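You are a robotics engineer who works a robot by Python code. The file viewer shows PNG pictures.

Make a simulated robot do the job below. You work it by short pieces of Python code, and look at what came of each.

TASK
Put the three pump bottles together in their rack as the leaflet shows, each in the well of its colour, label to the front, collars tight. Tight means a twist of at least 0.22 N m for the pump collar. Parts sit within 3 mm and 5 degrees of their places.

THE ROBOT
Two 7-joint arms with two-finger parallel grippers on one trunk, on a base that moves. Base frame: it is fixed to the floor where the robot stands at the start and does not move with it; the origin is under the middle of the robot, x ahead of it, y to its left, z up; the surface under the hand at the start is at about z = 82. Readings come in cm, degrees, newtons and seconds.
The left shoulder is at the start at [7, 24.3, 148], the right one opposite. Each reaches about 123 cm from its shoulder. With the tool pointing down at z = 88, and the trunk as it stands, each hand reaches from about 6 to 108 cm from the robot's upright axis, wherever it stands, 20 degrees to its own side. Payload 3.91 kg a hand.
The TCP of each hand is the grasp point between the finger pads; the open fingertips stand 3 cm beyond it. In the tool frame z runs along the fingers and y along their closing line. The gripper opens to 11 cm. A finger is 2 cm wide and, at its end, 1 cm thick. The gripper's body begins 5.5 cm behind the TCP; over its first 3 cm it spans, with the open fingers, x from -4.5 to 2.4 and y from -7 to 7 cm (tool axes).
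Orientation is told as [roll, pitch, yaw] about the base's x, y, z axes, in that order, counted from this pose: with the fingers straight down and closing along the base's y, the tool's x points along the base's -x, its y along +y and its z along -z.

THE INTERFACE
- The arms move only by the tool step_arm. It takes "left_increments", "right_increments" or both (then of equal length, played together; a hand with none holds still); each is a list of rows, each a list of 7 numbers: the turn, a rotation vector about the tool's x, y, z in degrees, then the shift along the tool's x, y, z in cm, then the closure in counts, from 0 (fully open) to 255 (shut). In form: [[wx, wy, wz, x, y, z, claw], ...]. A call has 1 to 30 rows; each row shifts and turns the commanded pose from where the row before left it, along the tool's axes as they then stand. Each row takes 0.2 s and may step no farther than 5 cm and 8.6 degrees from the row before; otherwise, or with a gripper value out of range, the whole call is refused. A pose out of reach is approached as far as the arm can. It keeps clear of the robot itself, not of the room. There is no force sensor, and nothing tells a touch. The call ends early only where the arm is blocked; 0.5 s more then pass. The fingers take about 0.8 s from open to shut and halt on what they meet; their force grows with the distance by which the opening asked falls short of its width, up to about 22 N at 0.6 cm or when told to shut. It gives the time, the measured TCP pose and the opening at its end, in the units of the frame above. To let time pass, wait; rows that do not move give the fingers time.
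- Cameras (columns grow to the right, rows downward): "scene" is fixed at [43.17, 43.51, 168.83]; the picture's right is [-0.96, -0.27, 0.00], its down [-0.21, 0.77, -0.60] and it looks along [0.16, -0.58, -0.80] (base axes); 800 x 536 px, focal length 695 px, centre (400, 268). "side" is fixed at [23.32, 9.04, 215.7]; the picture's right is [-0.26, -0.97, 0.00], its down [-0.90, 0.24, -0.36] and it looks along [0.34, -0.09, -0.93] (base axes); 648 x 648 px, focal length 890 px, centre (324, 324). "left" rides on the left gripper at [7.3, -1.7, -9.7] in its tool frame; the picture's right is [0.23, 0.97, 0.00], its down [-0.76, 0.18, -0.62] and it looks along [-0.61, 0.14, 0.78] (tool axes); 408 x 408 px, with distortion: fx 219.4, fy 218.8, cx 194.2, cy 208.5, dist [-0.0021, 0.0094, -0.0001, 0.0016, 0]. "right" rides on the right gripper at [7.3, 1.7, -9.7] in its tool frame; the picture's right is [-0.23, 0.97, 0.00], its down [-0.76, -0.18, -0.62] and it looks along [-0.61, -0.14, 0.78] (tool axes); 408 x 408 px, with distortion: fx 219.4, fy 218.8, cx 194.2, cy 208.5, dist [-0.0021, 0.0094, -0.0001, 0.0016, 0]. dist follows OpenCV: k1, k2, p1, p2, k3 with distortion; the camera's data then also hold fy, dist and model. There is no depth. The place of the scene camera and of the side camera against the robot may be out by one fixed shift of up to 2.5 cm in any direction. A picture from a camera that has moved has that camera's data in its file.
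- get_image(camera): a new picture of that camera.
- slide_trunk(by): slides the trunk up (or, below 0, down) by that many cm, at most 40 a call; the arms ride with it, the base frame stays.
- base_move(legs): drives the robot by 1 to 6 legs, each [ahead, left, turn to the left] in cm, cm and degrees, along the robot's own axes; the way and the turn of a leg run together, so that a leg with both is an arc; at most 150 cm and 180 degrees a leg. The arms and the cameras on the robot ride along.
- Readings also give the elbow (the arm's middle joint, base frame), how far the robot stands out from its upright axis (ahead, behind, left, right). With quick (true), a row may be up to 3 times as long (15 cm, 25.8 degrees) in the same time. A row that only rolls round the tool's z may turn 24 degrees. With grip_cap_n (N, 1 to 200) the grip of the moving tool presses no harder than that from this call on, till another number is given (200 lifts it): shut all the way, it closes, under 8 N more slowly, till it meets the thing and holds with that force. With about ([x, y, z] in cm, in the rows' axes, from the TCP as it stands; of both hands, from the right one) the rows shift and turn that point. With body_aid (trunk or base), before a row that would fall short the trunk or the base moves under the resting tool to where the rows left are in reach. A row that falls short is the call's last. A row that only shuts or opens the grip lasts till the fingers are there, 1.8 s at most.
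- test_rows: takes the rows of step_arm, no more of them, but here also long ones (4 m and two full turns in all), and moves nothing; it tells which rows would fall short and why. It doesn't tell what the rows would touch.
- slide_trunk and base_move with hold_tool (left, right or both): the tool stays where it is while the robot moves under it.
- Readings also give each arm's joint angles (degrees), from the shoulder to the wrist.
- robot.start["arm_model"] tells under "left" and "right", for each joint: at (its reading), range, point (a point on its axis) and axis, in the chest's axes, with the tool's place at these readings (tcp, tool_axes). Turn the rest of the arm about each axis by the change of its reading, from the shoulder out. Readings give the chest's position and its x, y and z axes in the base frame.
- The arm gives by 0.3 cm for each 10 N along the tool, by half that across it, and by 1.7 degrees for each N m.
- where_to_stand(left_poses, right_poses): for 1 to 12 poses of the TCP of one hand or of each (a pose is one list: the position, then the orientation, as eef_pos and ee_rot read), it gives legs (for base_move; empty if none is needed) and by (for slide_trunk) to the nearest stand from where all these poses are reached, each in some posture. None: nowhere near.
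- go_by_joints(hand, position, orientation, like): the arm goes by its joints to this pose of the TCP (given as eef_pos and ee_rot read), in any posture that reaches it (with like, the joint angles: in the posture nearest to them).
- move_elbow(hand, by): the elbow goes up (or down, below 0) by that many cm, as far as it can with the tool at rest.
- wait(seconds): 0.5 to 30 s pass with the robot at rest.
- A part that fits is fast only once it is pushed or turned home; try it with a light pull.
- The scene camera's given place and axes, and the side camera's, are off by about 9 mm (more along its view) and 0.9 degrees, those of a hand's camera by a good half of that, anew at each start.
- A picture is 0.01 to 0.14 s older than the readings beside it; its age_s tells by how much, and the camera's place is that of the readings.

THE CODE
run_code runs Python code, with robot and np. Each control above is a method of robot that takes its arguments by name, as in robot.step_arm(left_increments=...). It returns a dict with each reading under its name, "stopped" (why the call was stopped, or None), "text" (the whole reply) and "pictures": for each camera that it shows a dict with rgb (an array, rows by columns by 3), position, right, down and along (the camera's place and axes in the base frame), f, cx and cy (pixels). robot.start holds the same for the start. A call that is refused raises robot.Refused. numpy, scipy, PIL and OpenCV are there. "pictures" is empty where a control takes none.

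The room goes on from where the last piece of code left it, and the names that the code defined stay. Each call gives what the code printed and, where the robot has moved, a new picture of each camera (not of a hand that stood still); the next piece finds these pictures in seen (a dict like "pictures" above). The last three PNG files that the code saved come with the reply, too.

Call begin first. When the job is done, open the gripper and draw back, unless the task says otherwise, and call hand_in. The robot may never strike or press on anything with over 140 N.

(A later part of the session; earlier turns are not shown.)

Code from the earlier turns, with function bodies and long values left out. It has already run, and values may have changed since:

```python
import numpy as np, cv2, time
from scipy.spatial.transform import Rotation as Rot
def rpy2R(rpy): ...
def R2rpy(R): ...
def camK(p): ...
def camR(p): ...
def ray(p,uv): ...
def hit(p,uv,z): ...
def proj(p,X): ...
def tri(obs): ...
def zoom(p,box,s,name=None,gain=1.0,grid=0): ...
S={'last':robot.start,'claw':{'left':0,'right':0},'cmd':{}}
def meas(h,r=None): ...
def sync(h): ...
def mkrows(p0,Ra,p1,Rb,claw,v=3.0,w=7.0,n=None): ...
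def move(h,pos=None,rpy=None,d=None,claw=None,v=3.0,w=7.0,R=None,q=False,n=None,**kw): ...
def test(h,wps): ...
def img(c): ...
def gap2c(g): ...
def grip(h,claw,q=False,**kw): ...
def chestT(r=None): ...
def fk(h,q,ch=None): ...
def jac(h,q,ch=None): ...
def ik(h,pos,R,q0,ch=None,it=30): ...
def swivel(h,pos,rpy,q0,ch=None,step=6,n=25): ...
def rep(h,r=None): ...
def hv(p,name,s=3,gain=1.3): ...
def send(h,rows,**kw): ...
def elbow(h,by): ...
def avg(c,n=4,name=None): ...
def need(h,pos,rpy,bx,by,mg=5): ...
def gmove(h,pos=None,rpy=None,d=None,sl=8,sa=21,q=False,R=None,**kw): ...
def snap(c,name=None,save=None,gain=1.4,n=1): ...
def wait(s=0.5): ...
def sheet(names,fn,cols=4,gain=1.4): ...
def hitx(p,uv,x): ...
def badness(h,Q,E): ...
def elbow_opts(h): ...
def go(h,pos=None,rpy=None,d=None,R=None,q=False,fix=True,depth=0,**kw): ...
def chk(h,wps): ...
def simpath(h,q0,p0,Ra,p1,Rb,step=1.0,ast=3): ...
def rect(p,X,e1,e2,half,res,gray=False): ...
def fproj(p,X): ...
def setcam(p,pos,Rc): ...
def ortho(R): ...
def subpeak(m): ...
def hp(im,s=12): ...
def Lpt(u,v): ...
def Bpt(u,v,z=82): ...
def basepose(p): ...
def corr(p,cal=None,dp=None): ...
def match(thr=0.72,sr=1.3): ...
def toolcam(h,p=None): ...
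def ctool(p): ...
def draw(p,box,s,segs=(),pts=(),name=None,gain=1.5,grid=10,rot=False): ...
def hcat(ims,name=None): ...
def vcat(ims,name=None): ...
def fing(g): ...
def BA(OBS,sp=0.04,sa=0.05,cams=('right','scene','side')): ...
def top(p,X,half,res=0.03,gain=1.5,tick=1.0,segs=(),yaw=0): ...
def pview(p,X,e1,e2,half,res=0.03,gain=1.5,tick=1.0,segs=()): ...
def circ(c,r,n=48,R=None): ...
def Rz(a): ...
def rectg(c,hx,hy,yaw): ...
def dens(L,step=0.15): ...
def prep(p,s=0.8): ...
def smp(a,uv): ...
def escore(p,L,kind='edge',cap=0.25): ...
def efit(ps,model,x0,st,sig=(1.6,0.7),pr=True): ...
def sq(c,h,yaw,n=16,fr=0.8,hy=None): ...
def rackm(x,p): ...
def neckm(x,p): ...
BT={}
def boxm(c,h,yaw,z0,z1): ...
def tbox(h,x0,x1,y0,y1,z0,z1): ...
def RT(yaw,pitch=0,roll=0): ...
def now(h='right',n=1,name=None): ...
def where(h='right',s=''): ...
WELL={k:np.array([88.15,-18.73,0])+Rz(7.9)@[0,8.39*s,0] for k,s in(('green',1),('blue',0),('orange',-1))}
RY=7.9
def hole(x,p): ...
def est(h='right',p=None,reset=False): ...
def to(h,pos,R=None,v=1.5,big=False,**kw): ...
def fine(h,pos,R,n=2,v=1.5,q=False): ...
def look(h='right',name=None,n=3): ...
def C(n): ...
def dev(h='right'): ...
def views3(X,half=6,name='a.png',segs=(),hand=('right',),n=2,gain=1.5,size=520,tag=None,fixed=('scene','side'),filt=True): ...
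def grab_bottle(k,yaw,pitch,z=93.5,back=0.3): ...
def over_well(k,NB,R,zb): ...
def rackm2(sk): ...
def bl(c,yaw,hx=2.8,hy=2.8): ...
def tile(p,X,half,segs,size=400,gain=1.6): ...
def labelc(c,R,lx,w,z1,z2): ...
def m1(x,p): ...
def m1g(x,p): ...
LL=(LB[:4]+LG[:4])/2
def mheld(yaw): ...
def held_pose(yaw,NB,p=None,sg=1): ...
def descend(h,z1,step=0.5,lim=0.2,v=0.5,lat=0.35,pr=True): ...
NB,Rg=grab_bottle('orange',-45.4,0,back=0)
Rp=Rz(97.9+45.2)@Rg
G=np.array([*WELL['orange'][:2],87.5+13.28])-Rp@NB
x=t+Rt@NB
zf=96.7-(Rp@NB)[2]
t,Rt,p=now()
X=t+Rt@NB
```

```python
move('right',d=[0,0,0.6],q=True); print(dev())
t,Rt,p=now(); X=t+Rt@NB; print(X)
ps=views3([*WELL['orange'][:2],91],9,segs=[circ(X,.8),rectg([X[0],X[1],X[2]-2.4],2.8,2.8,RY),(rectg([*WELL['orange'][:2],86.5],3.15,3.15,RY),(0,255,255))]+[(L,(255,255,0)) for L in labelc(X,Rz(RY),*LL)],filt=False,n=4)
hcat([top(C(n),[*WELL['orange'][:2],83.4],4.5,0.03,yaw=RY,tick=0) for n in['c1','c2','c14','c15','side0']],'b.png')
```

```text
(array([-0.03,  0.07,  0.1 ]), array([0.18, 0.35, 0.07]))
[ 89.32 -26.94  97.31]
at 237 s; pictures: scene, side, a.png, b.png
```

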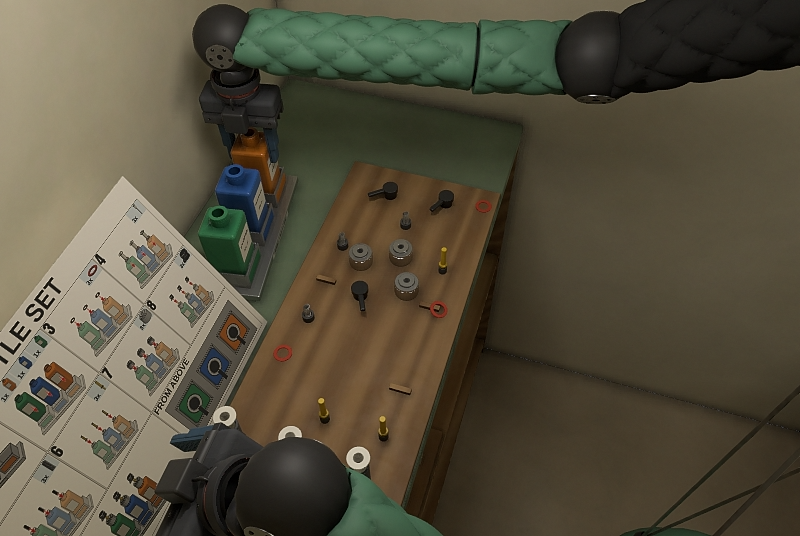

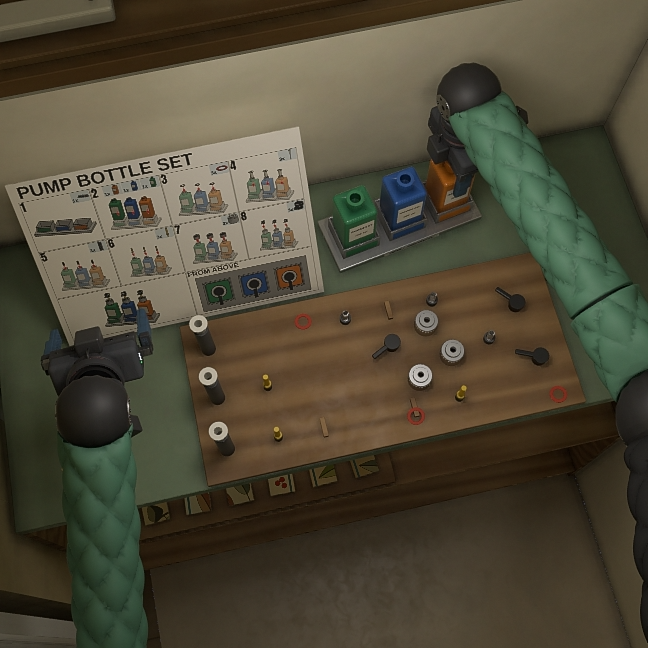

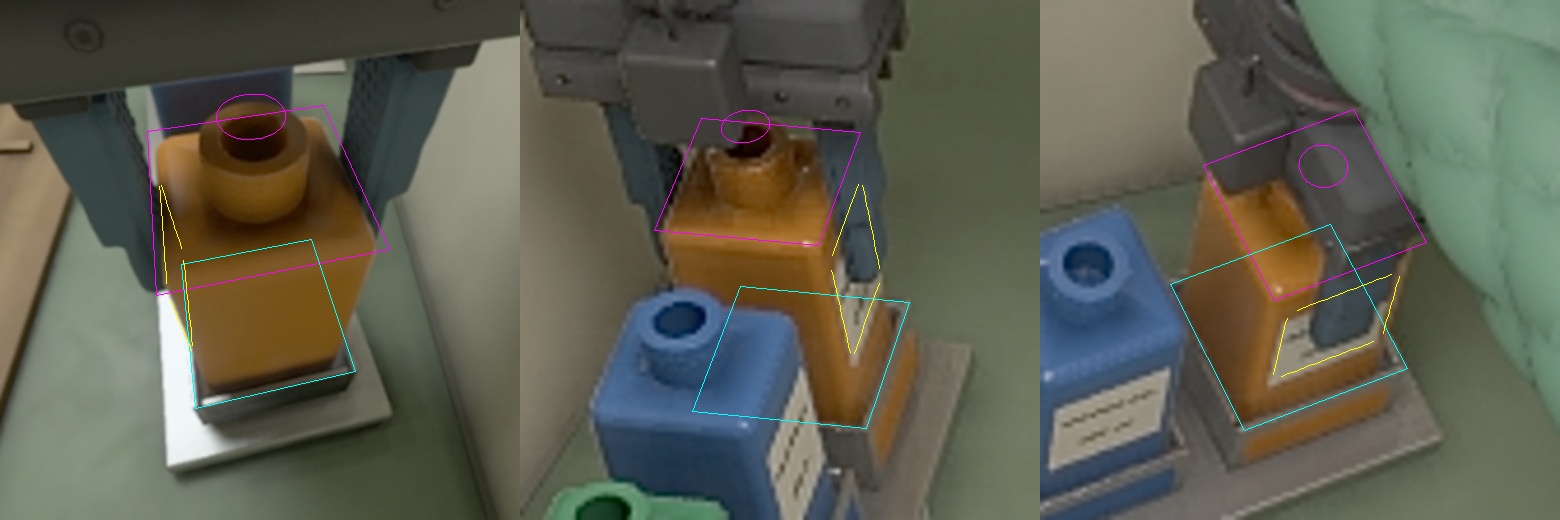

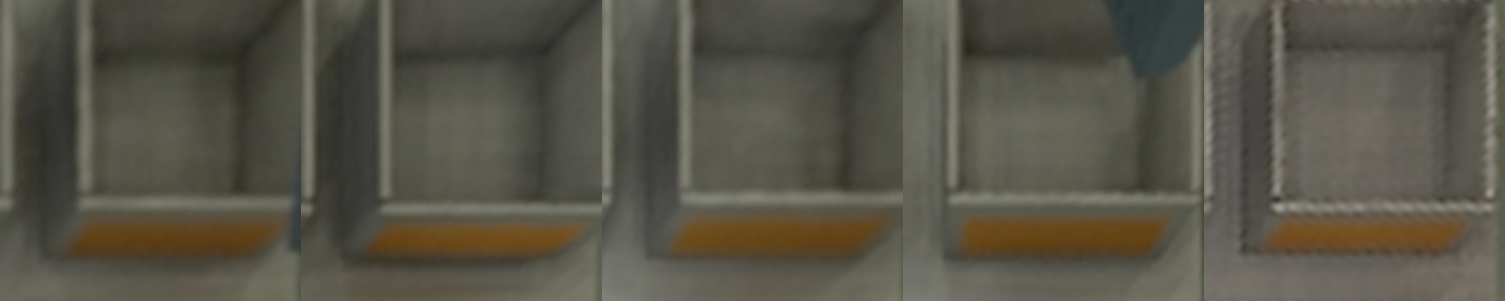

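```python
grip('right',gap2c(7.0)); move('right',d=[0,0,8],v=1.5)
est(reset=True); p=look('right','o_in0'); print(efit([p],hole,[*WELL['orange'][:2],96.7],[.1,.1,0]))
go('right',[87,-24,103],[0,0,50]); est(); look('right','o_in1')
go('right',[85,-20,103],[0,-5,0],claw=0); est(); look('right','o_in2')
go('right',[84,-14,103],[0,-5,-40]); est(); look('right','o_in3')
go('right',[80,-18,101],[0,-25,5]); est(); look('right','o_in4')
ps=views3([88,-18.7,92],16,tag='in_')
NK={}
for k in WELL:
    NK[k]=efit([C(n) for n in['o_in1','o_in2','o_in3','o_in4','in_scene','in_side']],hole,[*WELL[k][:2],96.7],[.1,.1,.1]); print(k,NK[k]-WELL[k])
vcat([hcat([top(C(n),NK[k],2.2,0.02,segs=[circ(NK[k],.8)],tick=0) for n in['o_in0','o_in1','o_in2','o_in3','o_in4','in_scene','in_side']]) for k in NK],'b.png')
```

```text
t=237.8 right pos [ 89.37 -27.    94.34] rot [ 0.3  0.1 98.2] gap 6.94 | err [-0.1   0.01  0.02] [0.4 0.  0.4] | j [43, 26, -32, 63, 39, -94, -85] elb [39, -36, 114]
t=239.5 right pos [ 89.16 -26.95 102.51] rot [ 0.2  0.1 98.2] gap 6.94 | err [-0.31  0.06  0.19] [ 0.4 -0.1  0.4] | j [45, 28, -31, 69, 41, -101, -83] elb [40, -37, 116]
[ 89.23 -27.04  96.7 ] score 0.947
[ 89.23 -27.04  96.7 ]
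t=241.3 right pos [ 86.79 -24.02 103.08] rot [ 0.3 -0.4 50. ] gap 6.94 | err [-0.21 -0.02  0.08] [ 0.5 -0.   0. ] | j [39, 23, -20, 76, 32, -107, -37] elb [38, -33, 111]
t=243.5 right pos [ 84.77 -19.99 103.12] rot [ 0.4 -5.   0.1] gap 10.94 | err [-0.23  0.01  0.12] [0.4 0.  0.1] | j [33, 14, -10, 83, 19, -108, 8] elb [35, -26, 106]
t=246.3 right pos [ 83.77 -14.13 103.18] rot [  0.2  -4.8 -39.8] gap 10.94 | err [-0.23 -0.13  0.18] [0.3 0.  0.2] | j [36, 19, -24, 85, 27, -108, 61] elb [37, -29, 108]
t=249.1 right pos [ 79.66 -18.26 101.02] rot [  0.1 -25.1   5.1] gap 10.94 | err [-0.34 -0.26  0.02] [ 0.1 -0.1  0.1] | j [28, 34, -30, 98, 32, -82, 25] elb [28, -42, 109]
[ 86.95 -10.47  96.62] score 0.682
green [-0.05 -0.05 96.62]
[ 88.17 -18.76  96.6 ] score 0.847
blue [ 0.02 -0.03 96.6 ]
[ 89.32 -26.99  96.6 ] score 0.736
orange [ 0.02  0.05 96.6 ]
at 249 s; pictures: scene, right, side, a.png, b.png
```

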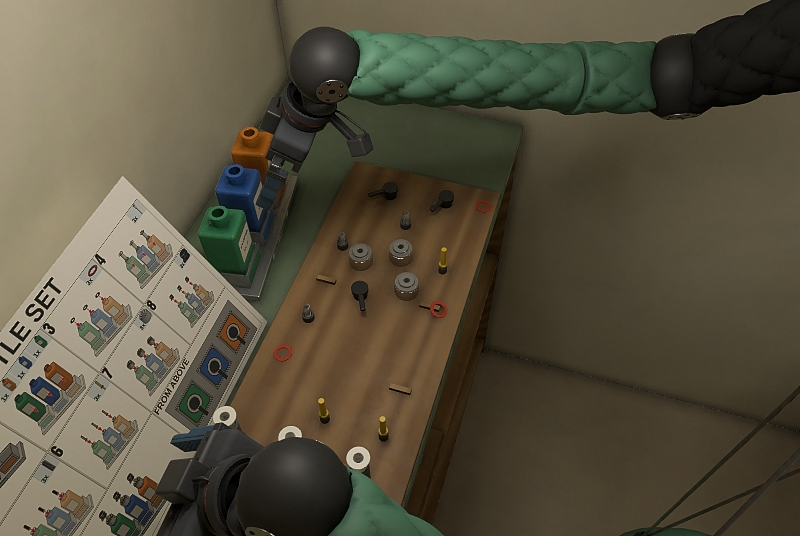

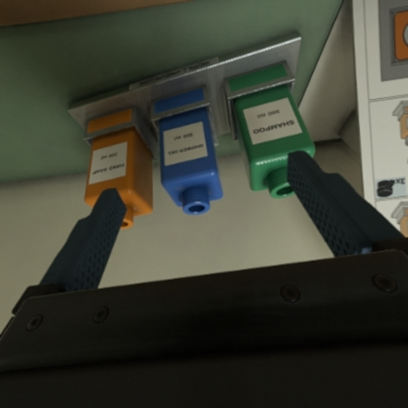

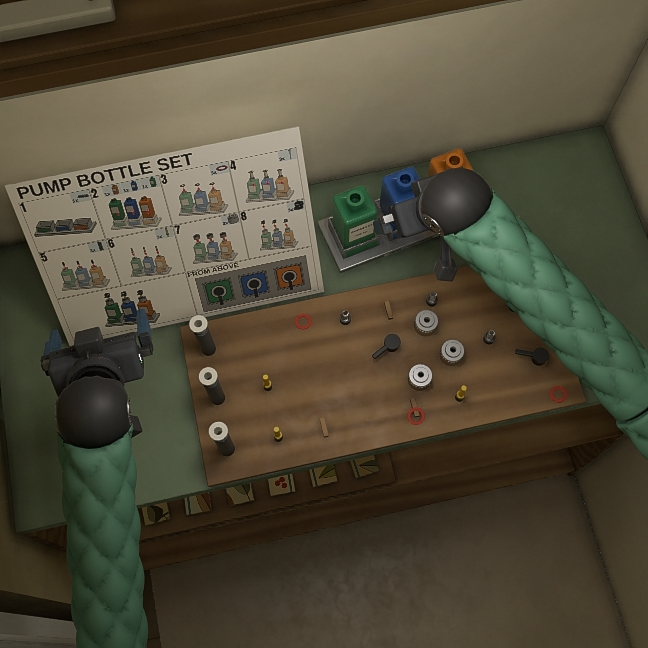

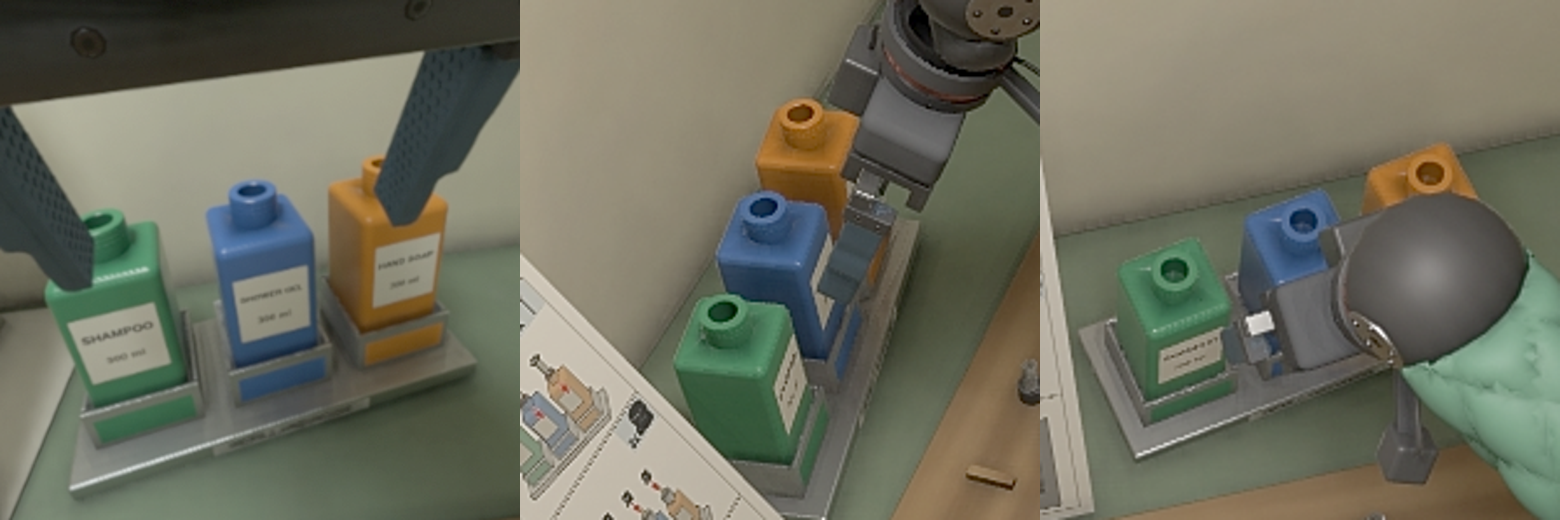

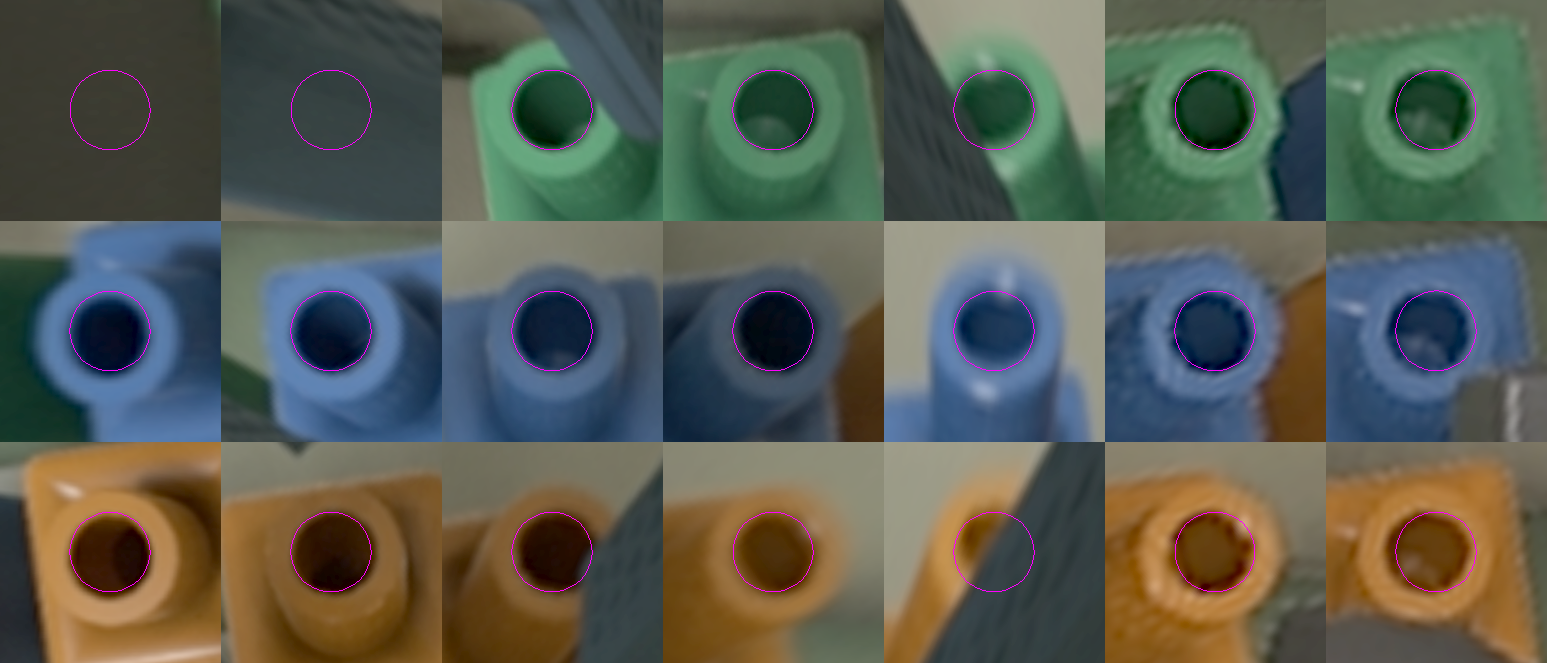

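```python
go('right',[72,-6,101],[0,-10,0],claw=gap2c(4.5))
go('right',[72,1,91],[0,-10,0]); est(); look('right','g1a')
go('right',[73,0,90],[0,0,35]); est(); look('right','g1b')
go('right',[74.5,1.3,89],[0,0,0]); fine('right',[74.5,1.3,88.5],RT(0)); look('right','g1c')
def ring(x,p): return [(circ(x[:3],x[3]),(1,-1,-.5)),(circ(x[:3],x[4]),(-1,1,.5))]
vs=[C(n) for n in['g1a','g1b','g1c']]
for sgn in(1,-1):
    x=efit(vs,lambda x,p:[(circ(x[:3],x[3]),tuple(sgn*np.array([1,-1,-.5]))),(circ(x[:3],x[4]),tuple(-sgn*np.array([1,-1,-.5])))],[74.5,1.3,83.2,1.3,.85],[.1,.1,.1,.03,.03])
hcat([top(p,[74.5,1.3,83.2],2.2,0.01,tick=.5) for p in vs],'a.png')
hv(vs[0],'b.png')
```

```text
t=251.2 right pos [ 71.55  -6.21 101.21] rot [ 0.4 -9.9  0. ] gap 4.43 | err [-0.45 -0.21  0.21] [0.4 0.1 0.1] | j [28, 26, -34, 104, 32, -102, 38] elb [29, -35, 105]
t=253.3 right pos [71.52  0.93 91.15] rot [ 0.4 -9.9  0. ] gap 4.43 | err [-0.48 -0.07  0.15] [0.4 0.1 0.1] | j [26, 20, -40, 95, 26, -94, 40] elb [28, -30, 103]
t=255.5 right pos [72.92  0.06 90.19] rot [ 0.3 -0.3 34.8] gap 4.43 | err [-0.08  0.06  0.19] [ 0.4 -0.1 -0.2] | j [33, 23, -47, 89, 39, -96, 7] elb [33, -32, 107]
t=257.5 right pos [74.26  1.26 89.06] rot [0.1 0.1 0.5] gap 4.43 | err [-0.24 -0.04  0.06] [0.1 0.1 0.5] | j [31, 18, -41, 85, 32, -98, 36] elb [33, -27, 105]
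fine tool [74.46  1.28 88.51] [ 0.03 -0.06  0.02] err [-0.04 -0.02  0.01] [ 0.03 -0.06  0.02] off [-0.28 -0.07  0.14] j [31, 17, -41, 85, 32, -98, 37] elb [ 32. -27. 104.]
[75.85  1.23 82.73  1.78  0.36] score 0.415
[74.71  1.42 82.83  1.38  0.79] score 1.175
at 259 s; pictures: scene, right, side, a.png, b.png
```

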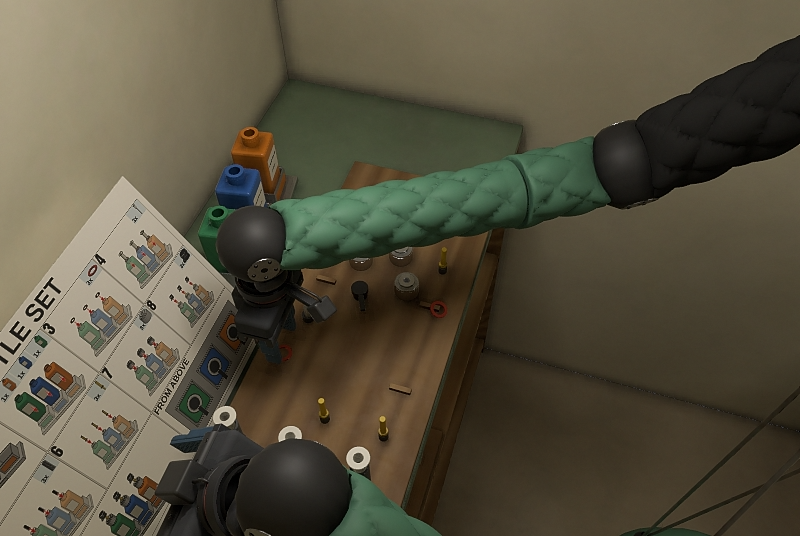

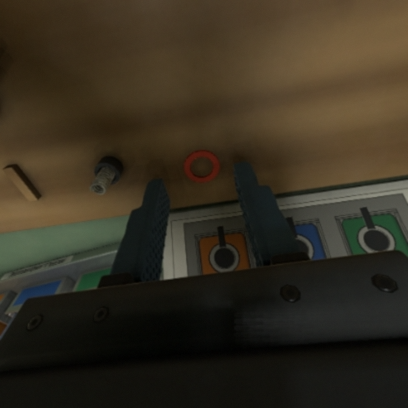

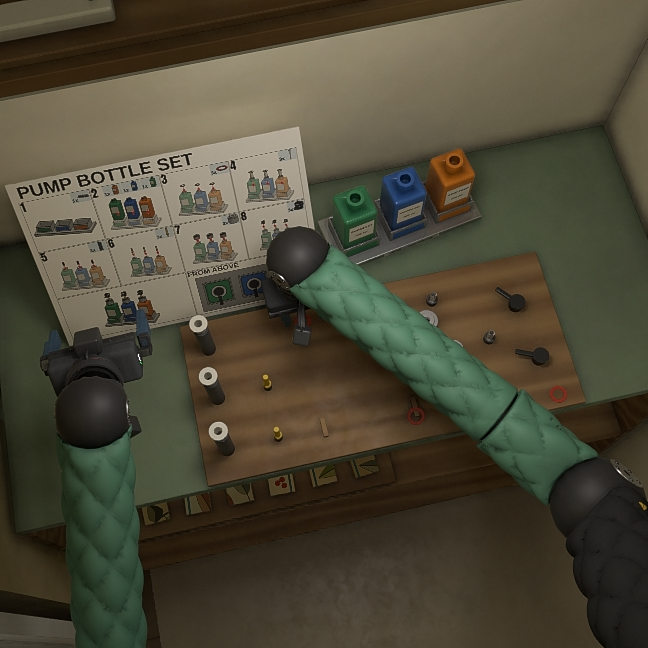

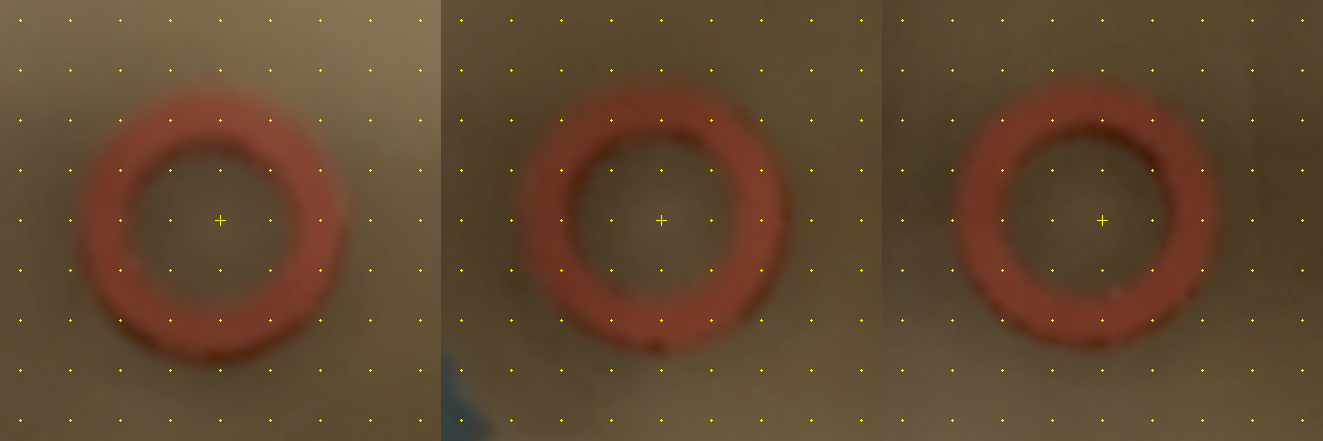

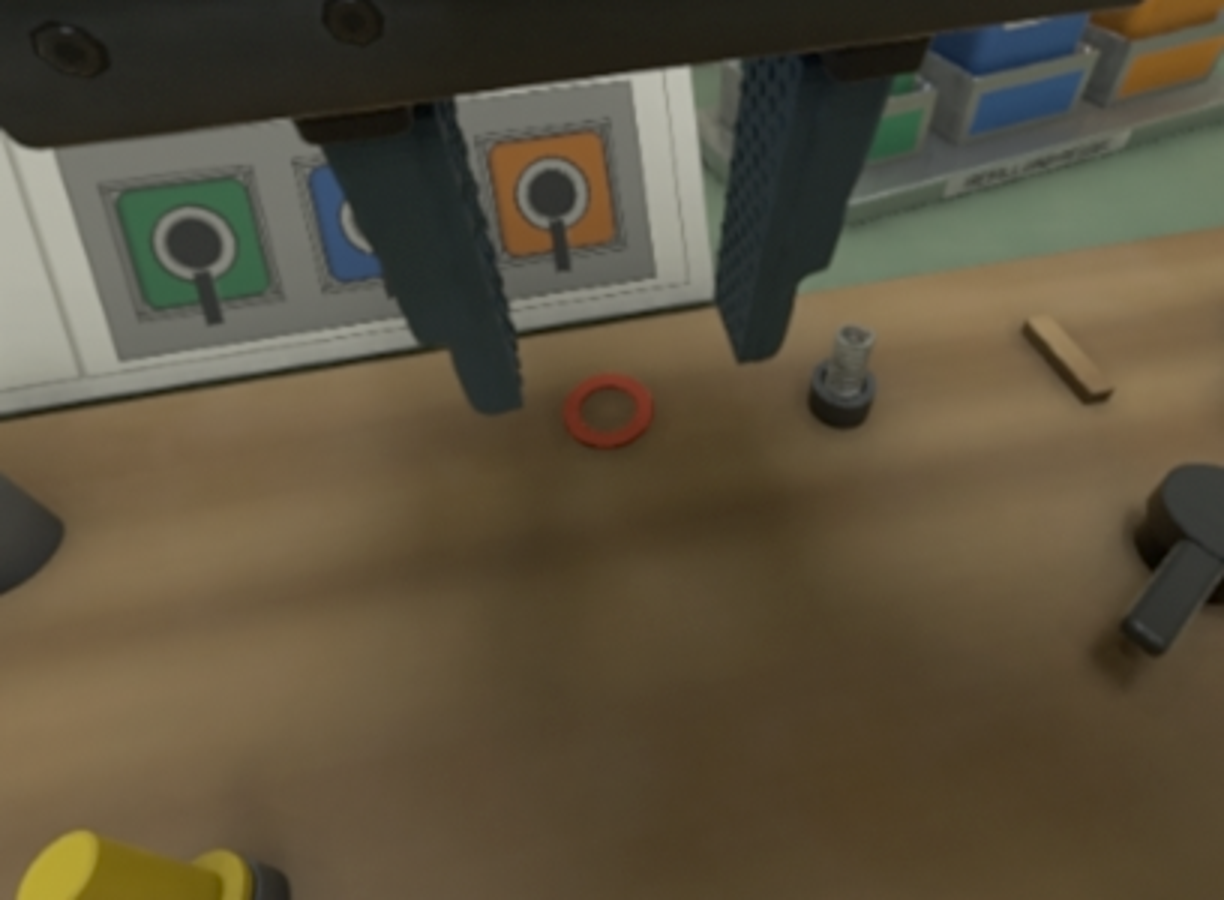

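```python
RS=np.array([1,-1,-.5])
def ringm(x,p): return [(circ(x[:3],1.32),tuple(-RS)),(circ(x[:3],.86),tuple(RS))]
x=efit([C('g1c')],ringm,[74.55,1.42,83.12],[.1,.1,0])
grip('right',gap2c(3.6),q=True)
fine('right',[x[0],x[1],86.7],RT(0))
p=look(); x=efit([p],ringm,x,[.05,.05,0]); fine('right',[x[0],x[1],86.5],RT(0))
descend('right',85.4,step=0.15,lim=0.25)
ps=views3(x,4,filt=False)
```

```text
[74.55  1.47 83.12] score 1.052
fine tool [74.52  1.44 86.7 ] [ 0.06 -0.02  0.02] err [-0.03 -0.03 -0.  ] [ 0.06 -0.02  0.02] off [-0.35 -0.07  0.25] j [30, 17, -41, 82, 31, -96, 36] elb [ 32. -27. 104.]
[74.48  1.47 83.12] score 1.039
fine tool [74.47  1.46 86.48] [ 0.03 -0.05  0.03] err [-0.01 -0.02 -0.02] [ 0.03 -0.05  0.03] off [-0.36 -0.09  0.23] j [30, 17, -41, 82, 31, -96, 36] elb [ 32. -27. 104.]
  z 86.33 true 86.35 dev [ 0.05 -0.02  0.02] [ 0.1 -0.  -0.1] 3.57
  z 86.18 true 86.15 dev [-0.04  0.05 -0.02] [0.  0.1 0. ] 3.57
  z 86.03 true 86.05 dev [0.   0.04 0.02] [-0.  0.  0.] 3.57
  z 85.88 true 86.05 dev [0.01 0.04 0.17] [-0.  0.  0.] 3.49
  z 85.73 true 86.05 dev [0.   0.04 0.32] [-0. -0.  0.] 3.49
at 264 s; pictures: scene, right, side, a.png
```

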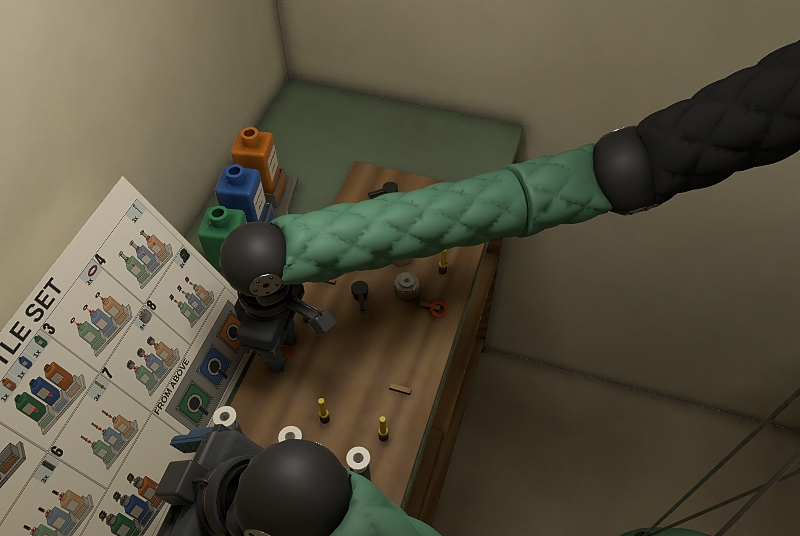

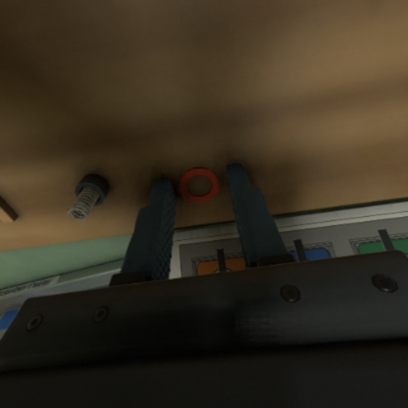

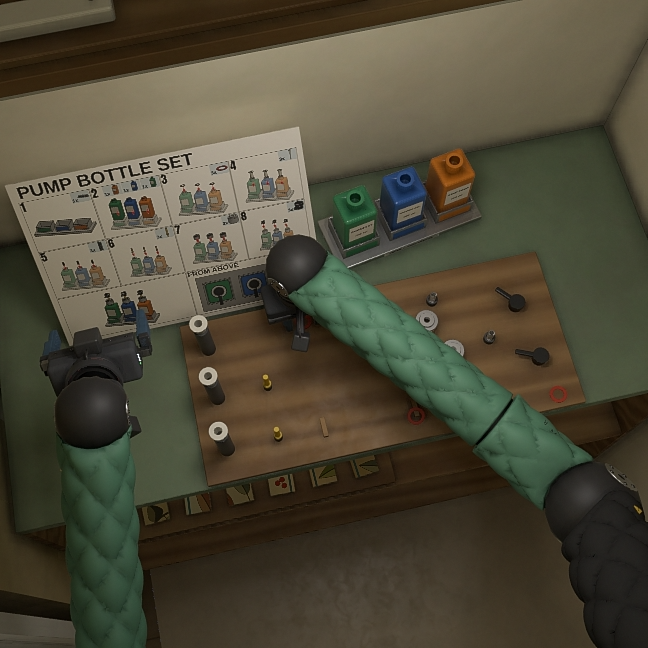

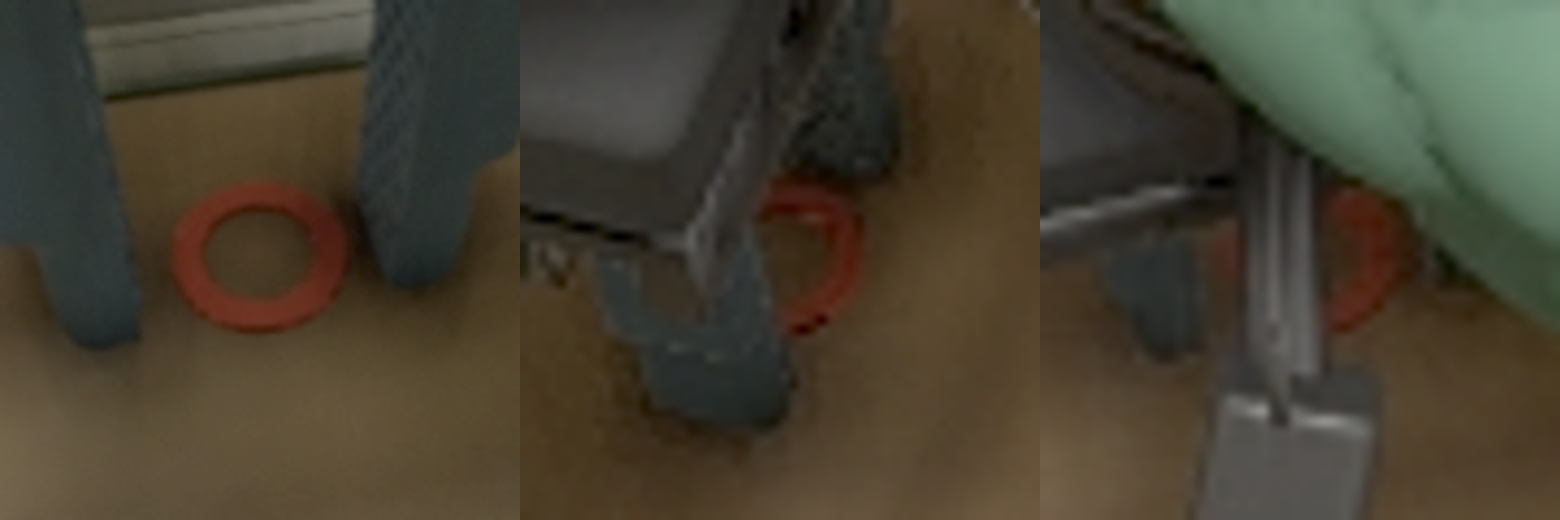

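```python
move('right',d=[0,0,0.33],q=True); print(dev())
grip('right',255,grip_cap_n=7); wait(0.5); print(S['last']['right_finger_gap'])
move('right',d=[0,0,1.0],v=.5,q=True); move('right',d=[0,0,2.5],v=1.5)
def held_ring(show=True):
    p=look(n=4); tc=toolcam('right',p); F=np.diag([-1.,1,-1])
    tu=setcam(p,F@tc['position'],F@camR(tc).T)   # upright frame at the TCP
    x=efit([tu],ringm,[0,0,-2.88],[.1,.1,0])
    def m(z,p):
        R=Rot.from_euler('yx',z[3:5],degrees=True).as_matrix(); return [(circ(z[:3],1.32,R=R),tuple(-RS)),(circ(z[:3],.86,R=R),tuple(RS))]
    z=efit([tu],m,[*x,0,0],[.05,.05,0,3,0])
    if show: hcat([tile(tu,x,3,[circ(x,1.32),circ(x,.86)],size=600),tile(tu,x,3,[],size=600)],'a.png')
    return F@x
GH=held_ring(); print(GH)
```

```text
(array([ 0.  ,  0.06, -0.01]), array([-0.04,  0.08,  0.05]))
t=265.8 right pos [74.59  1.42 85.96] rot [-0.4  0.1  0.1] gap 2.59 | err [-0.24 -0.12  0.13] [ 0.2 -0.   0.4] | j [30, 17, -41, 82, 31, -96, 36] elb [32, -26, 104]
2.59
t=267.7 right pos [74.37  1.39 89.57] rot [-0.4  0.1  0.1] gap 2.59 | err [-0.46 -0.15  0.24] [ 0.2 -0.   0.4] | j [31, 17, -41, 85, 32, -99, 37] elb [33, -27, 104]
[ 0.12 -0.   -2.88] score 1.272
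[ 0.12 -0.   -2.88 -0.36  0.  ] score 1.273
[-0.12 -0.    2.88]
at 268 s; pictures: scene, right, side, a.png
```

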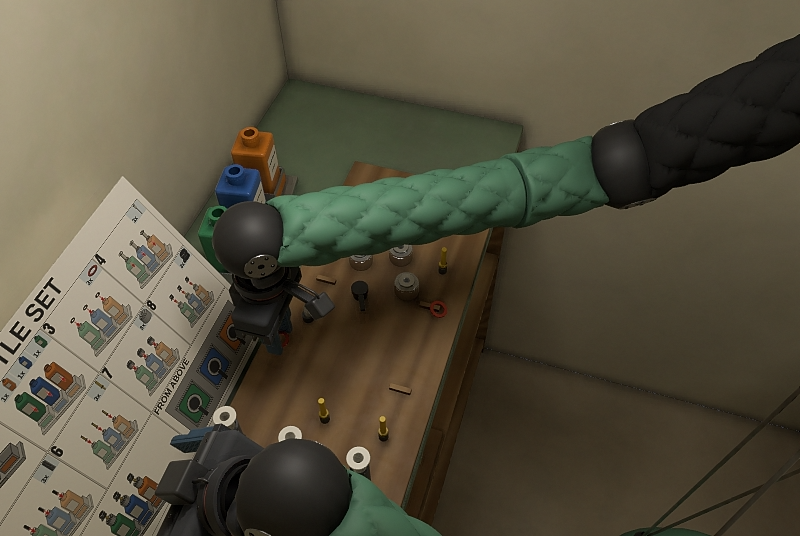

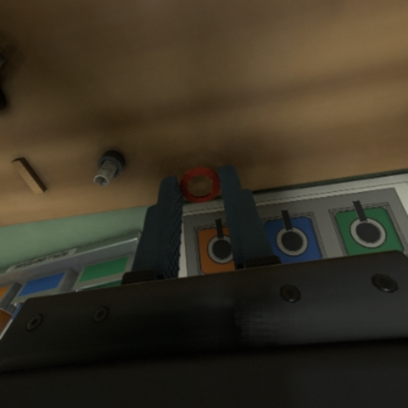

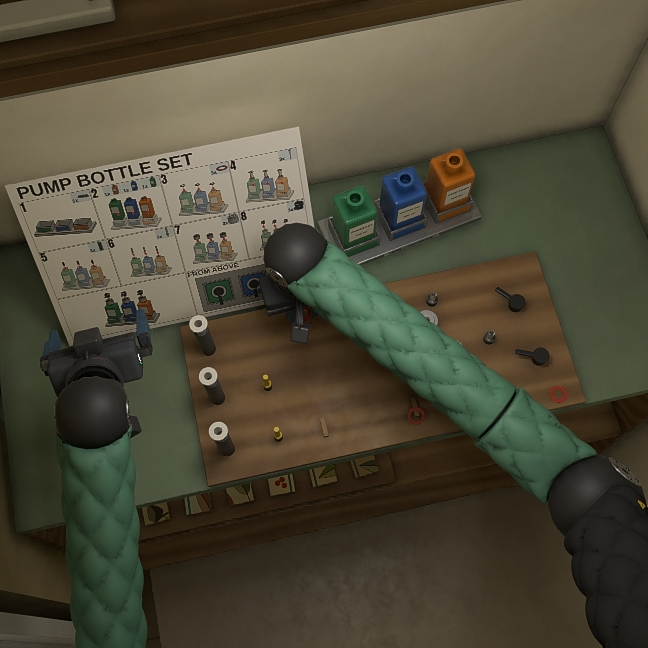

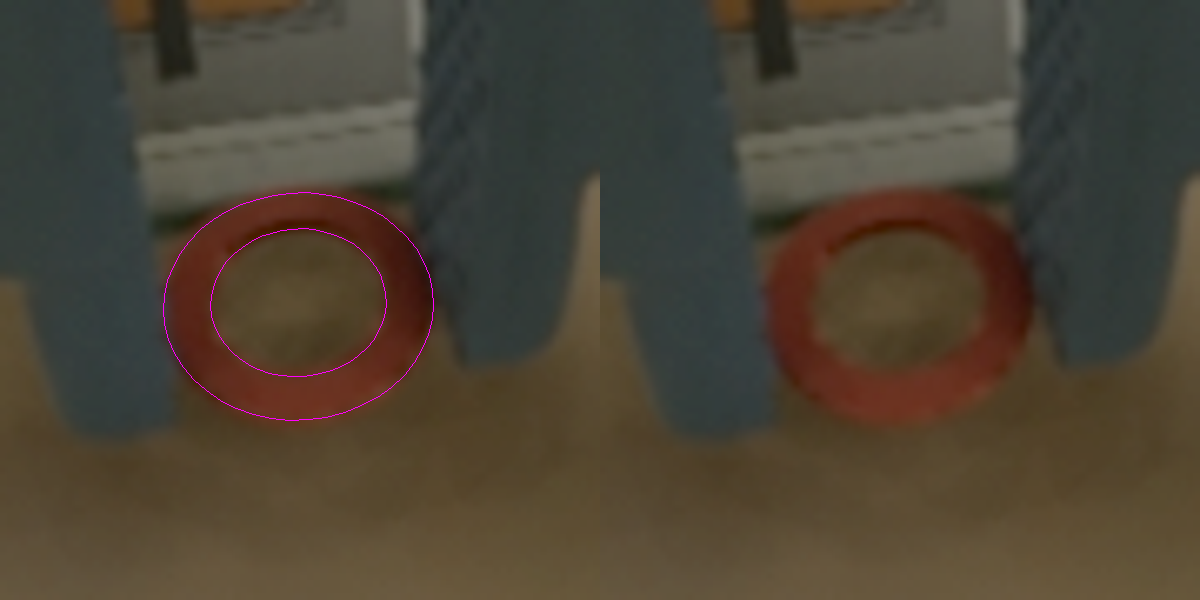

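```python
ZN=96.62
def neck2(x,p): return [(circ(x[:3],.8),'edge')]
def ring_over(k,yaw=0):
    n=NK[k]; R=RT(yaw)
    go('right',[n[0]-8,n[1],103.5],R=R,v=2.5,q=True); est()
    to('right',np.array([n[0],n[1],ZN+4.0])-R@GH,R,v=2,big=True); fine('right',np.array([n[0],n[1],ZN+3.6])-R@GH,R)
    gh=held_ring(False); print('ring in hand',gh)
    p=look(); x=efit([p],neck2,[n[0],n[1],ZN],[.07,.07,0]); print('neck',x-n)
    x=0.7*x+0.3*np.r_[n[:2],ZN]
    fine('right',x+[0,0,0.6]-R@gh,R)
    p=look(); t,Rt=p['tool']; c=t+Rt@gh
    ps=views3(x,3,segs=[circ(x,.8),(circ(c,.86),(0,255,255))]); return x,gh
go('right',[73,0,102],v=2.5)
x,gh=ring_over('green')
```

```text
t=270.1 right pos [ 72.46  -0.26 102.04] rot [-0.4  0.1  0. ] gap 2.59 | err [-0.54 -0.26  0.04] [ 0.2 -0.   0.3] | j [38, 25, -46, 97, 44, -106, 47] elb [37, -34, 110]
fine tool [ 86.82 -10.51 103.1 ] [-0.    0.2   0.01] err [-0.   -0.05 -0.  ] [-0.    0.2   0.01] off [-0.27 -0.15  0.21] j [48, 25, -44, 77, 47, -101, 31] elb [ 42. -34. 116.]
[ 0.12 -0.   -2.88] score 1.417
[ 0.09  0.   -2.88 -3.52  0.  ] score 1.43
ring in hand [-0.12 -0.    2.88]
[ 87.02 -10.48  96.62] score 0.643
neck [ 0.08 -0.01  0.  ]
fine tool [ 86.9  -10.5  100.07] [ 0.11 -0.01 -0.12] err [ 0.02 -0.02 -0.03] [ 0.11 -0.01 -0.12] off [-0.3  -0.21  0.15] j [46, 24, -44, 75, 46, -98, 31] elb [ 42. -33. 115.]
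at 276 s; pictures: scene, right, side, a.png
```

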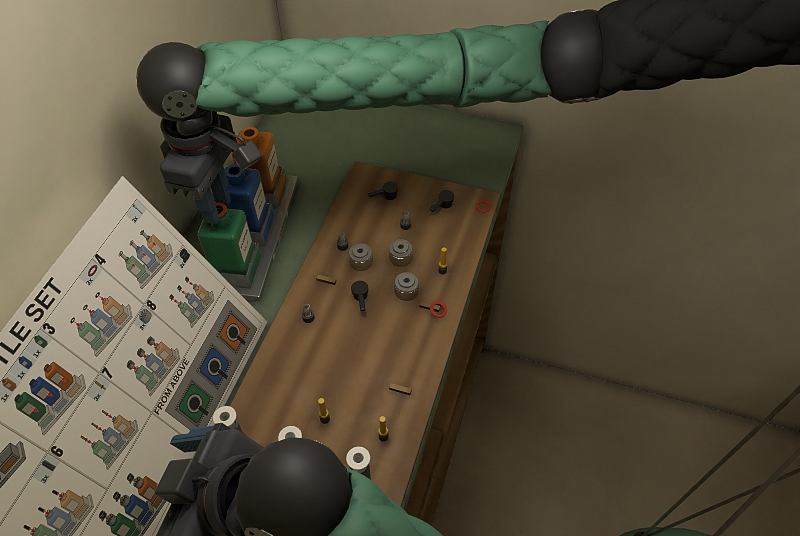

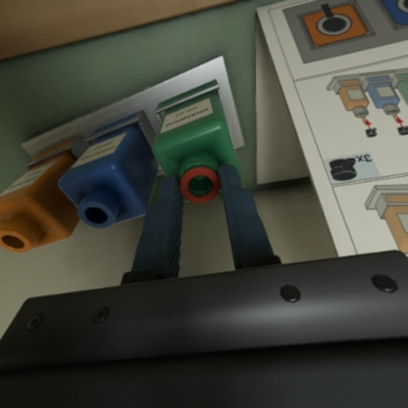

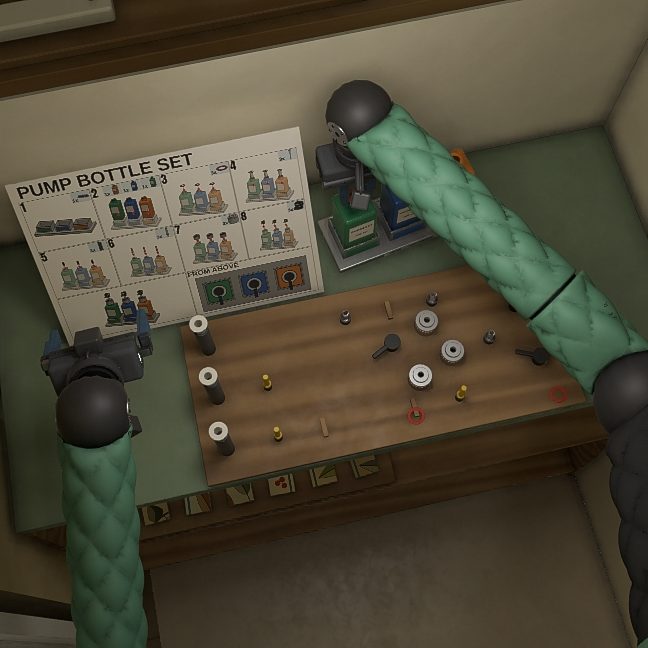

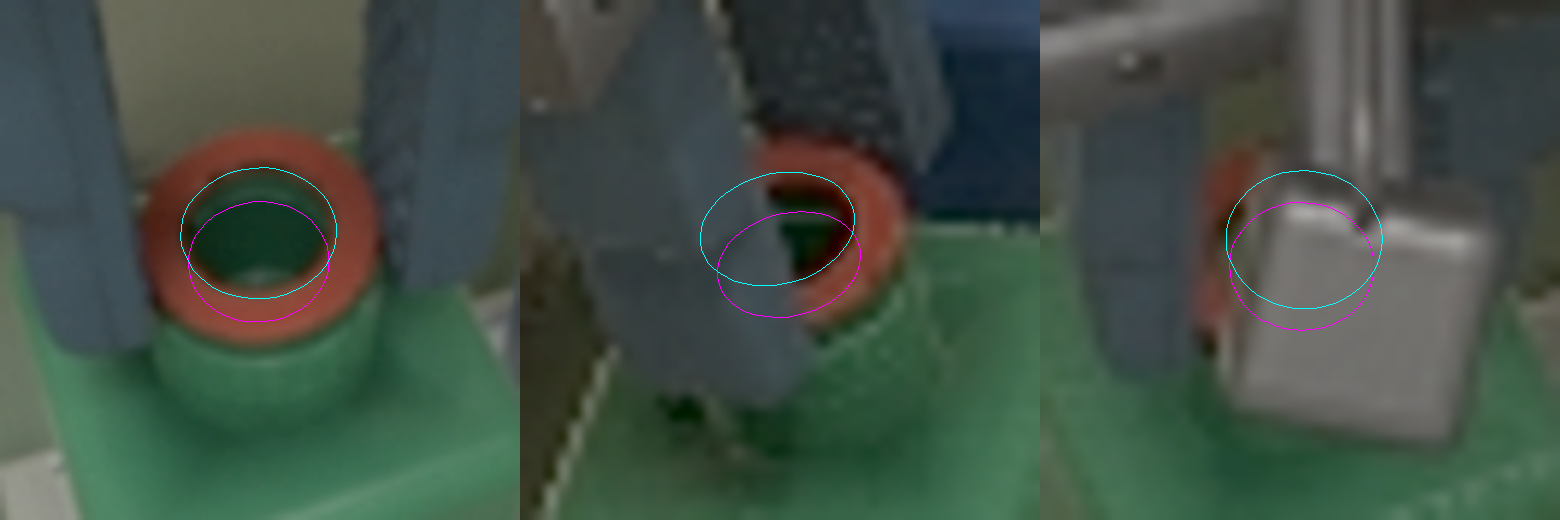

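```python
def ring_drop(k):
    descend('right',99.2,step=0.13,lim=0.13)
    d,_=dev(); move('right',d=[0,0,max(0,d[2]-0.02)],q=True); print(dev())
    grip('right',gap2c(3.0),q=True); grip('right',gap2c(4.0),q=True); move('right',d=[0,0,1],v=.5,q=True); move('right',d=[0,0,2.5],v=1.5,q=True)
    est(reset=True); n=NK[k]; ps=views3(n,3,n=4,segs=[(circ(n+[0,0,.2],.86),(0,255,255))]); p=ps['right']
    x=efit([p],ringm,n+[0,0,.12],[.07,.07,0]); print('ring-neck',x-n)
    hcat([top(ps[c],n+[0,0,.15],2.0,0.01,tick=0) for c in ps],'b.png')
ring_drop('green')
```

```text
z 99.94 true 99.94 dev [-0.03  0.06  0.  ] [ 0.1 -0.1 -0.1] 2.59
  z 99.81 true 99.88 dev [-0.01  0.05  0.07] [ 0.  -0.  -0.1] 2.59
  z 99.68 true 99.79 dev [-0.14  0.07  0.11] [-0.   0.1 -0.2] 2.59
  z 99.55 true 99.79 dev [-0.04  0.    0.24] [ 0.1  0.  -0.2] 2.59
(array([-0.  ,  0.16,  0.02]), array([ 0.08,  0.05, -0.17]))
[ 86.94 -10.26  96.74] score 1.387
ring-neck [-0.01  0.21  0.12]
at 282 s; pictures: scene, right, side, a.png, b.png
```

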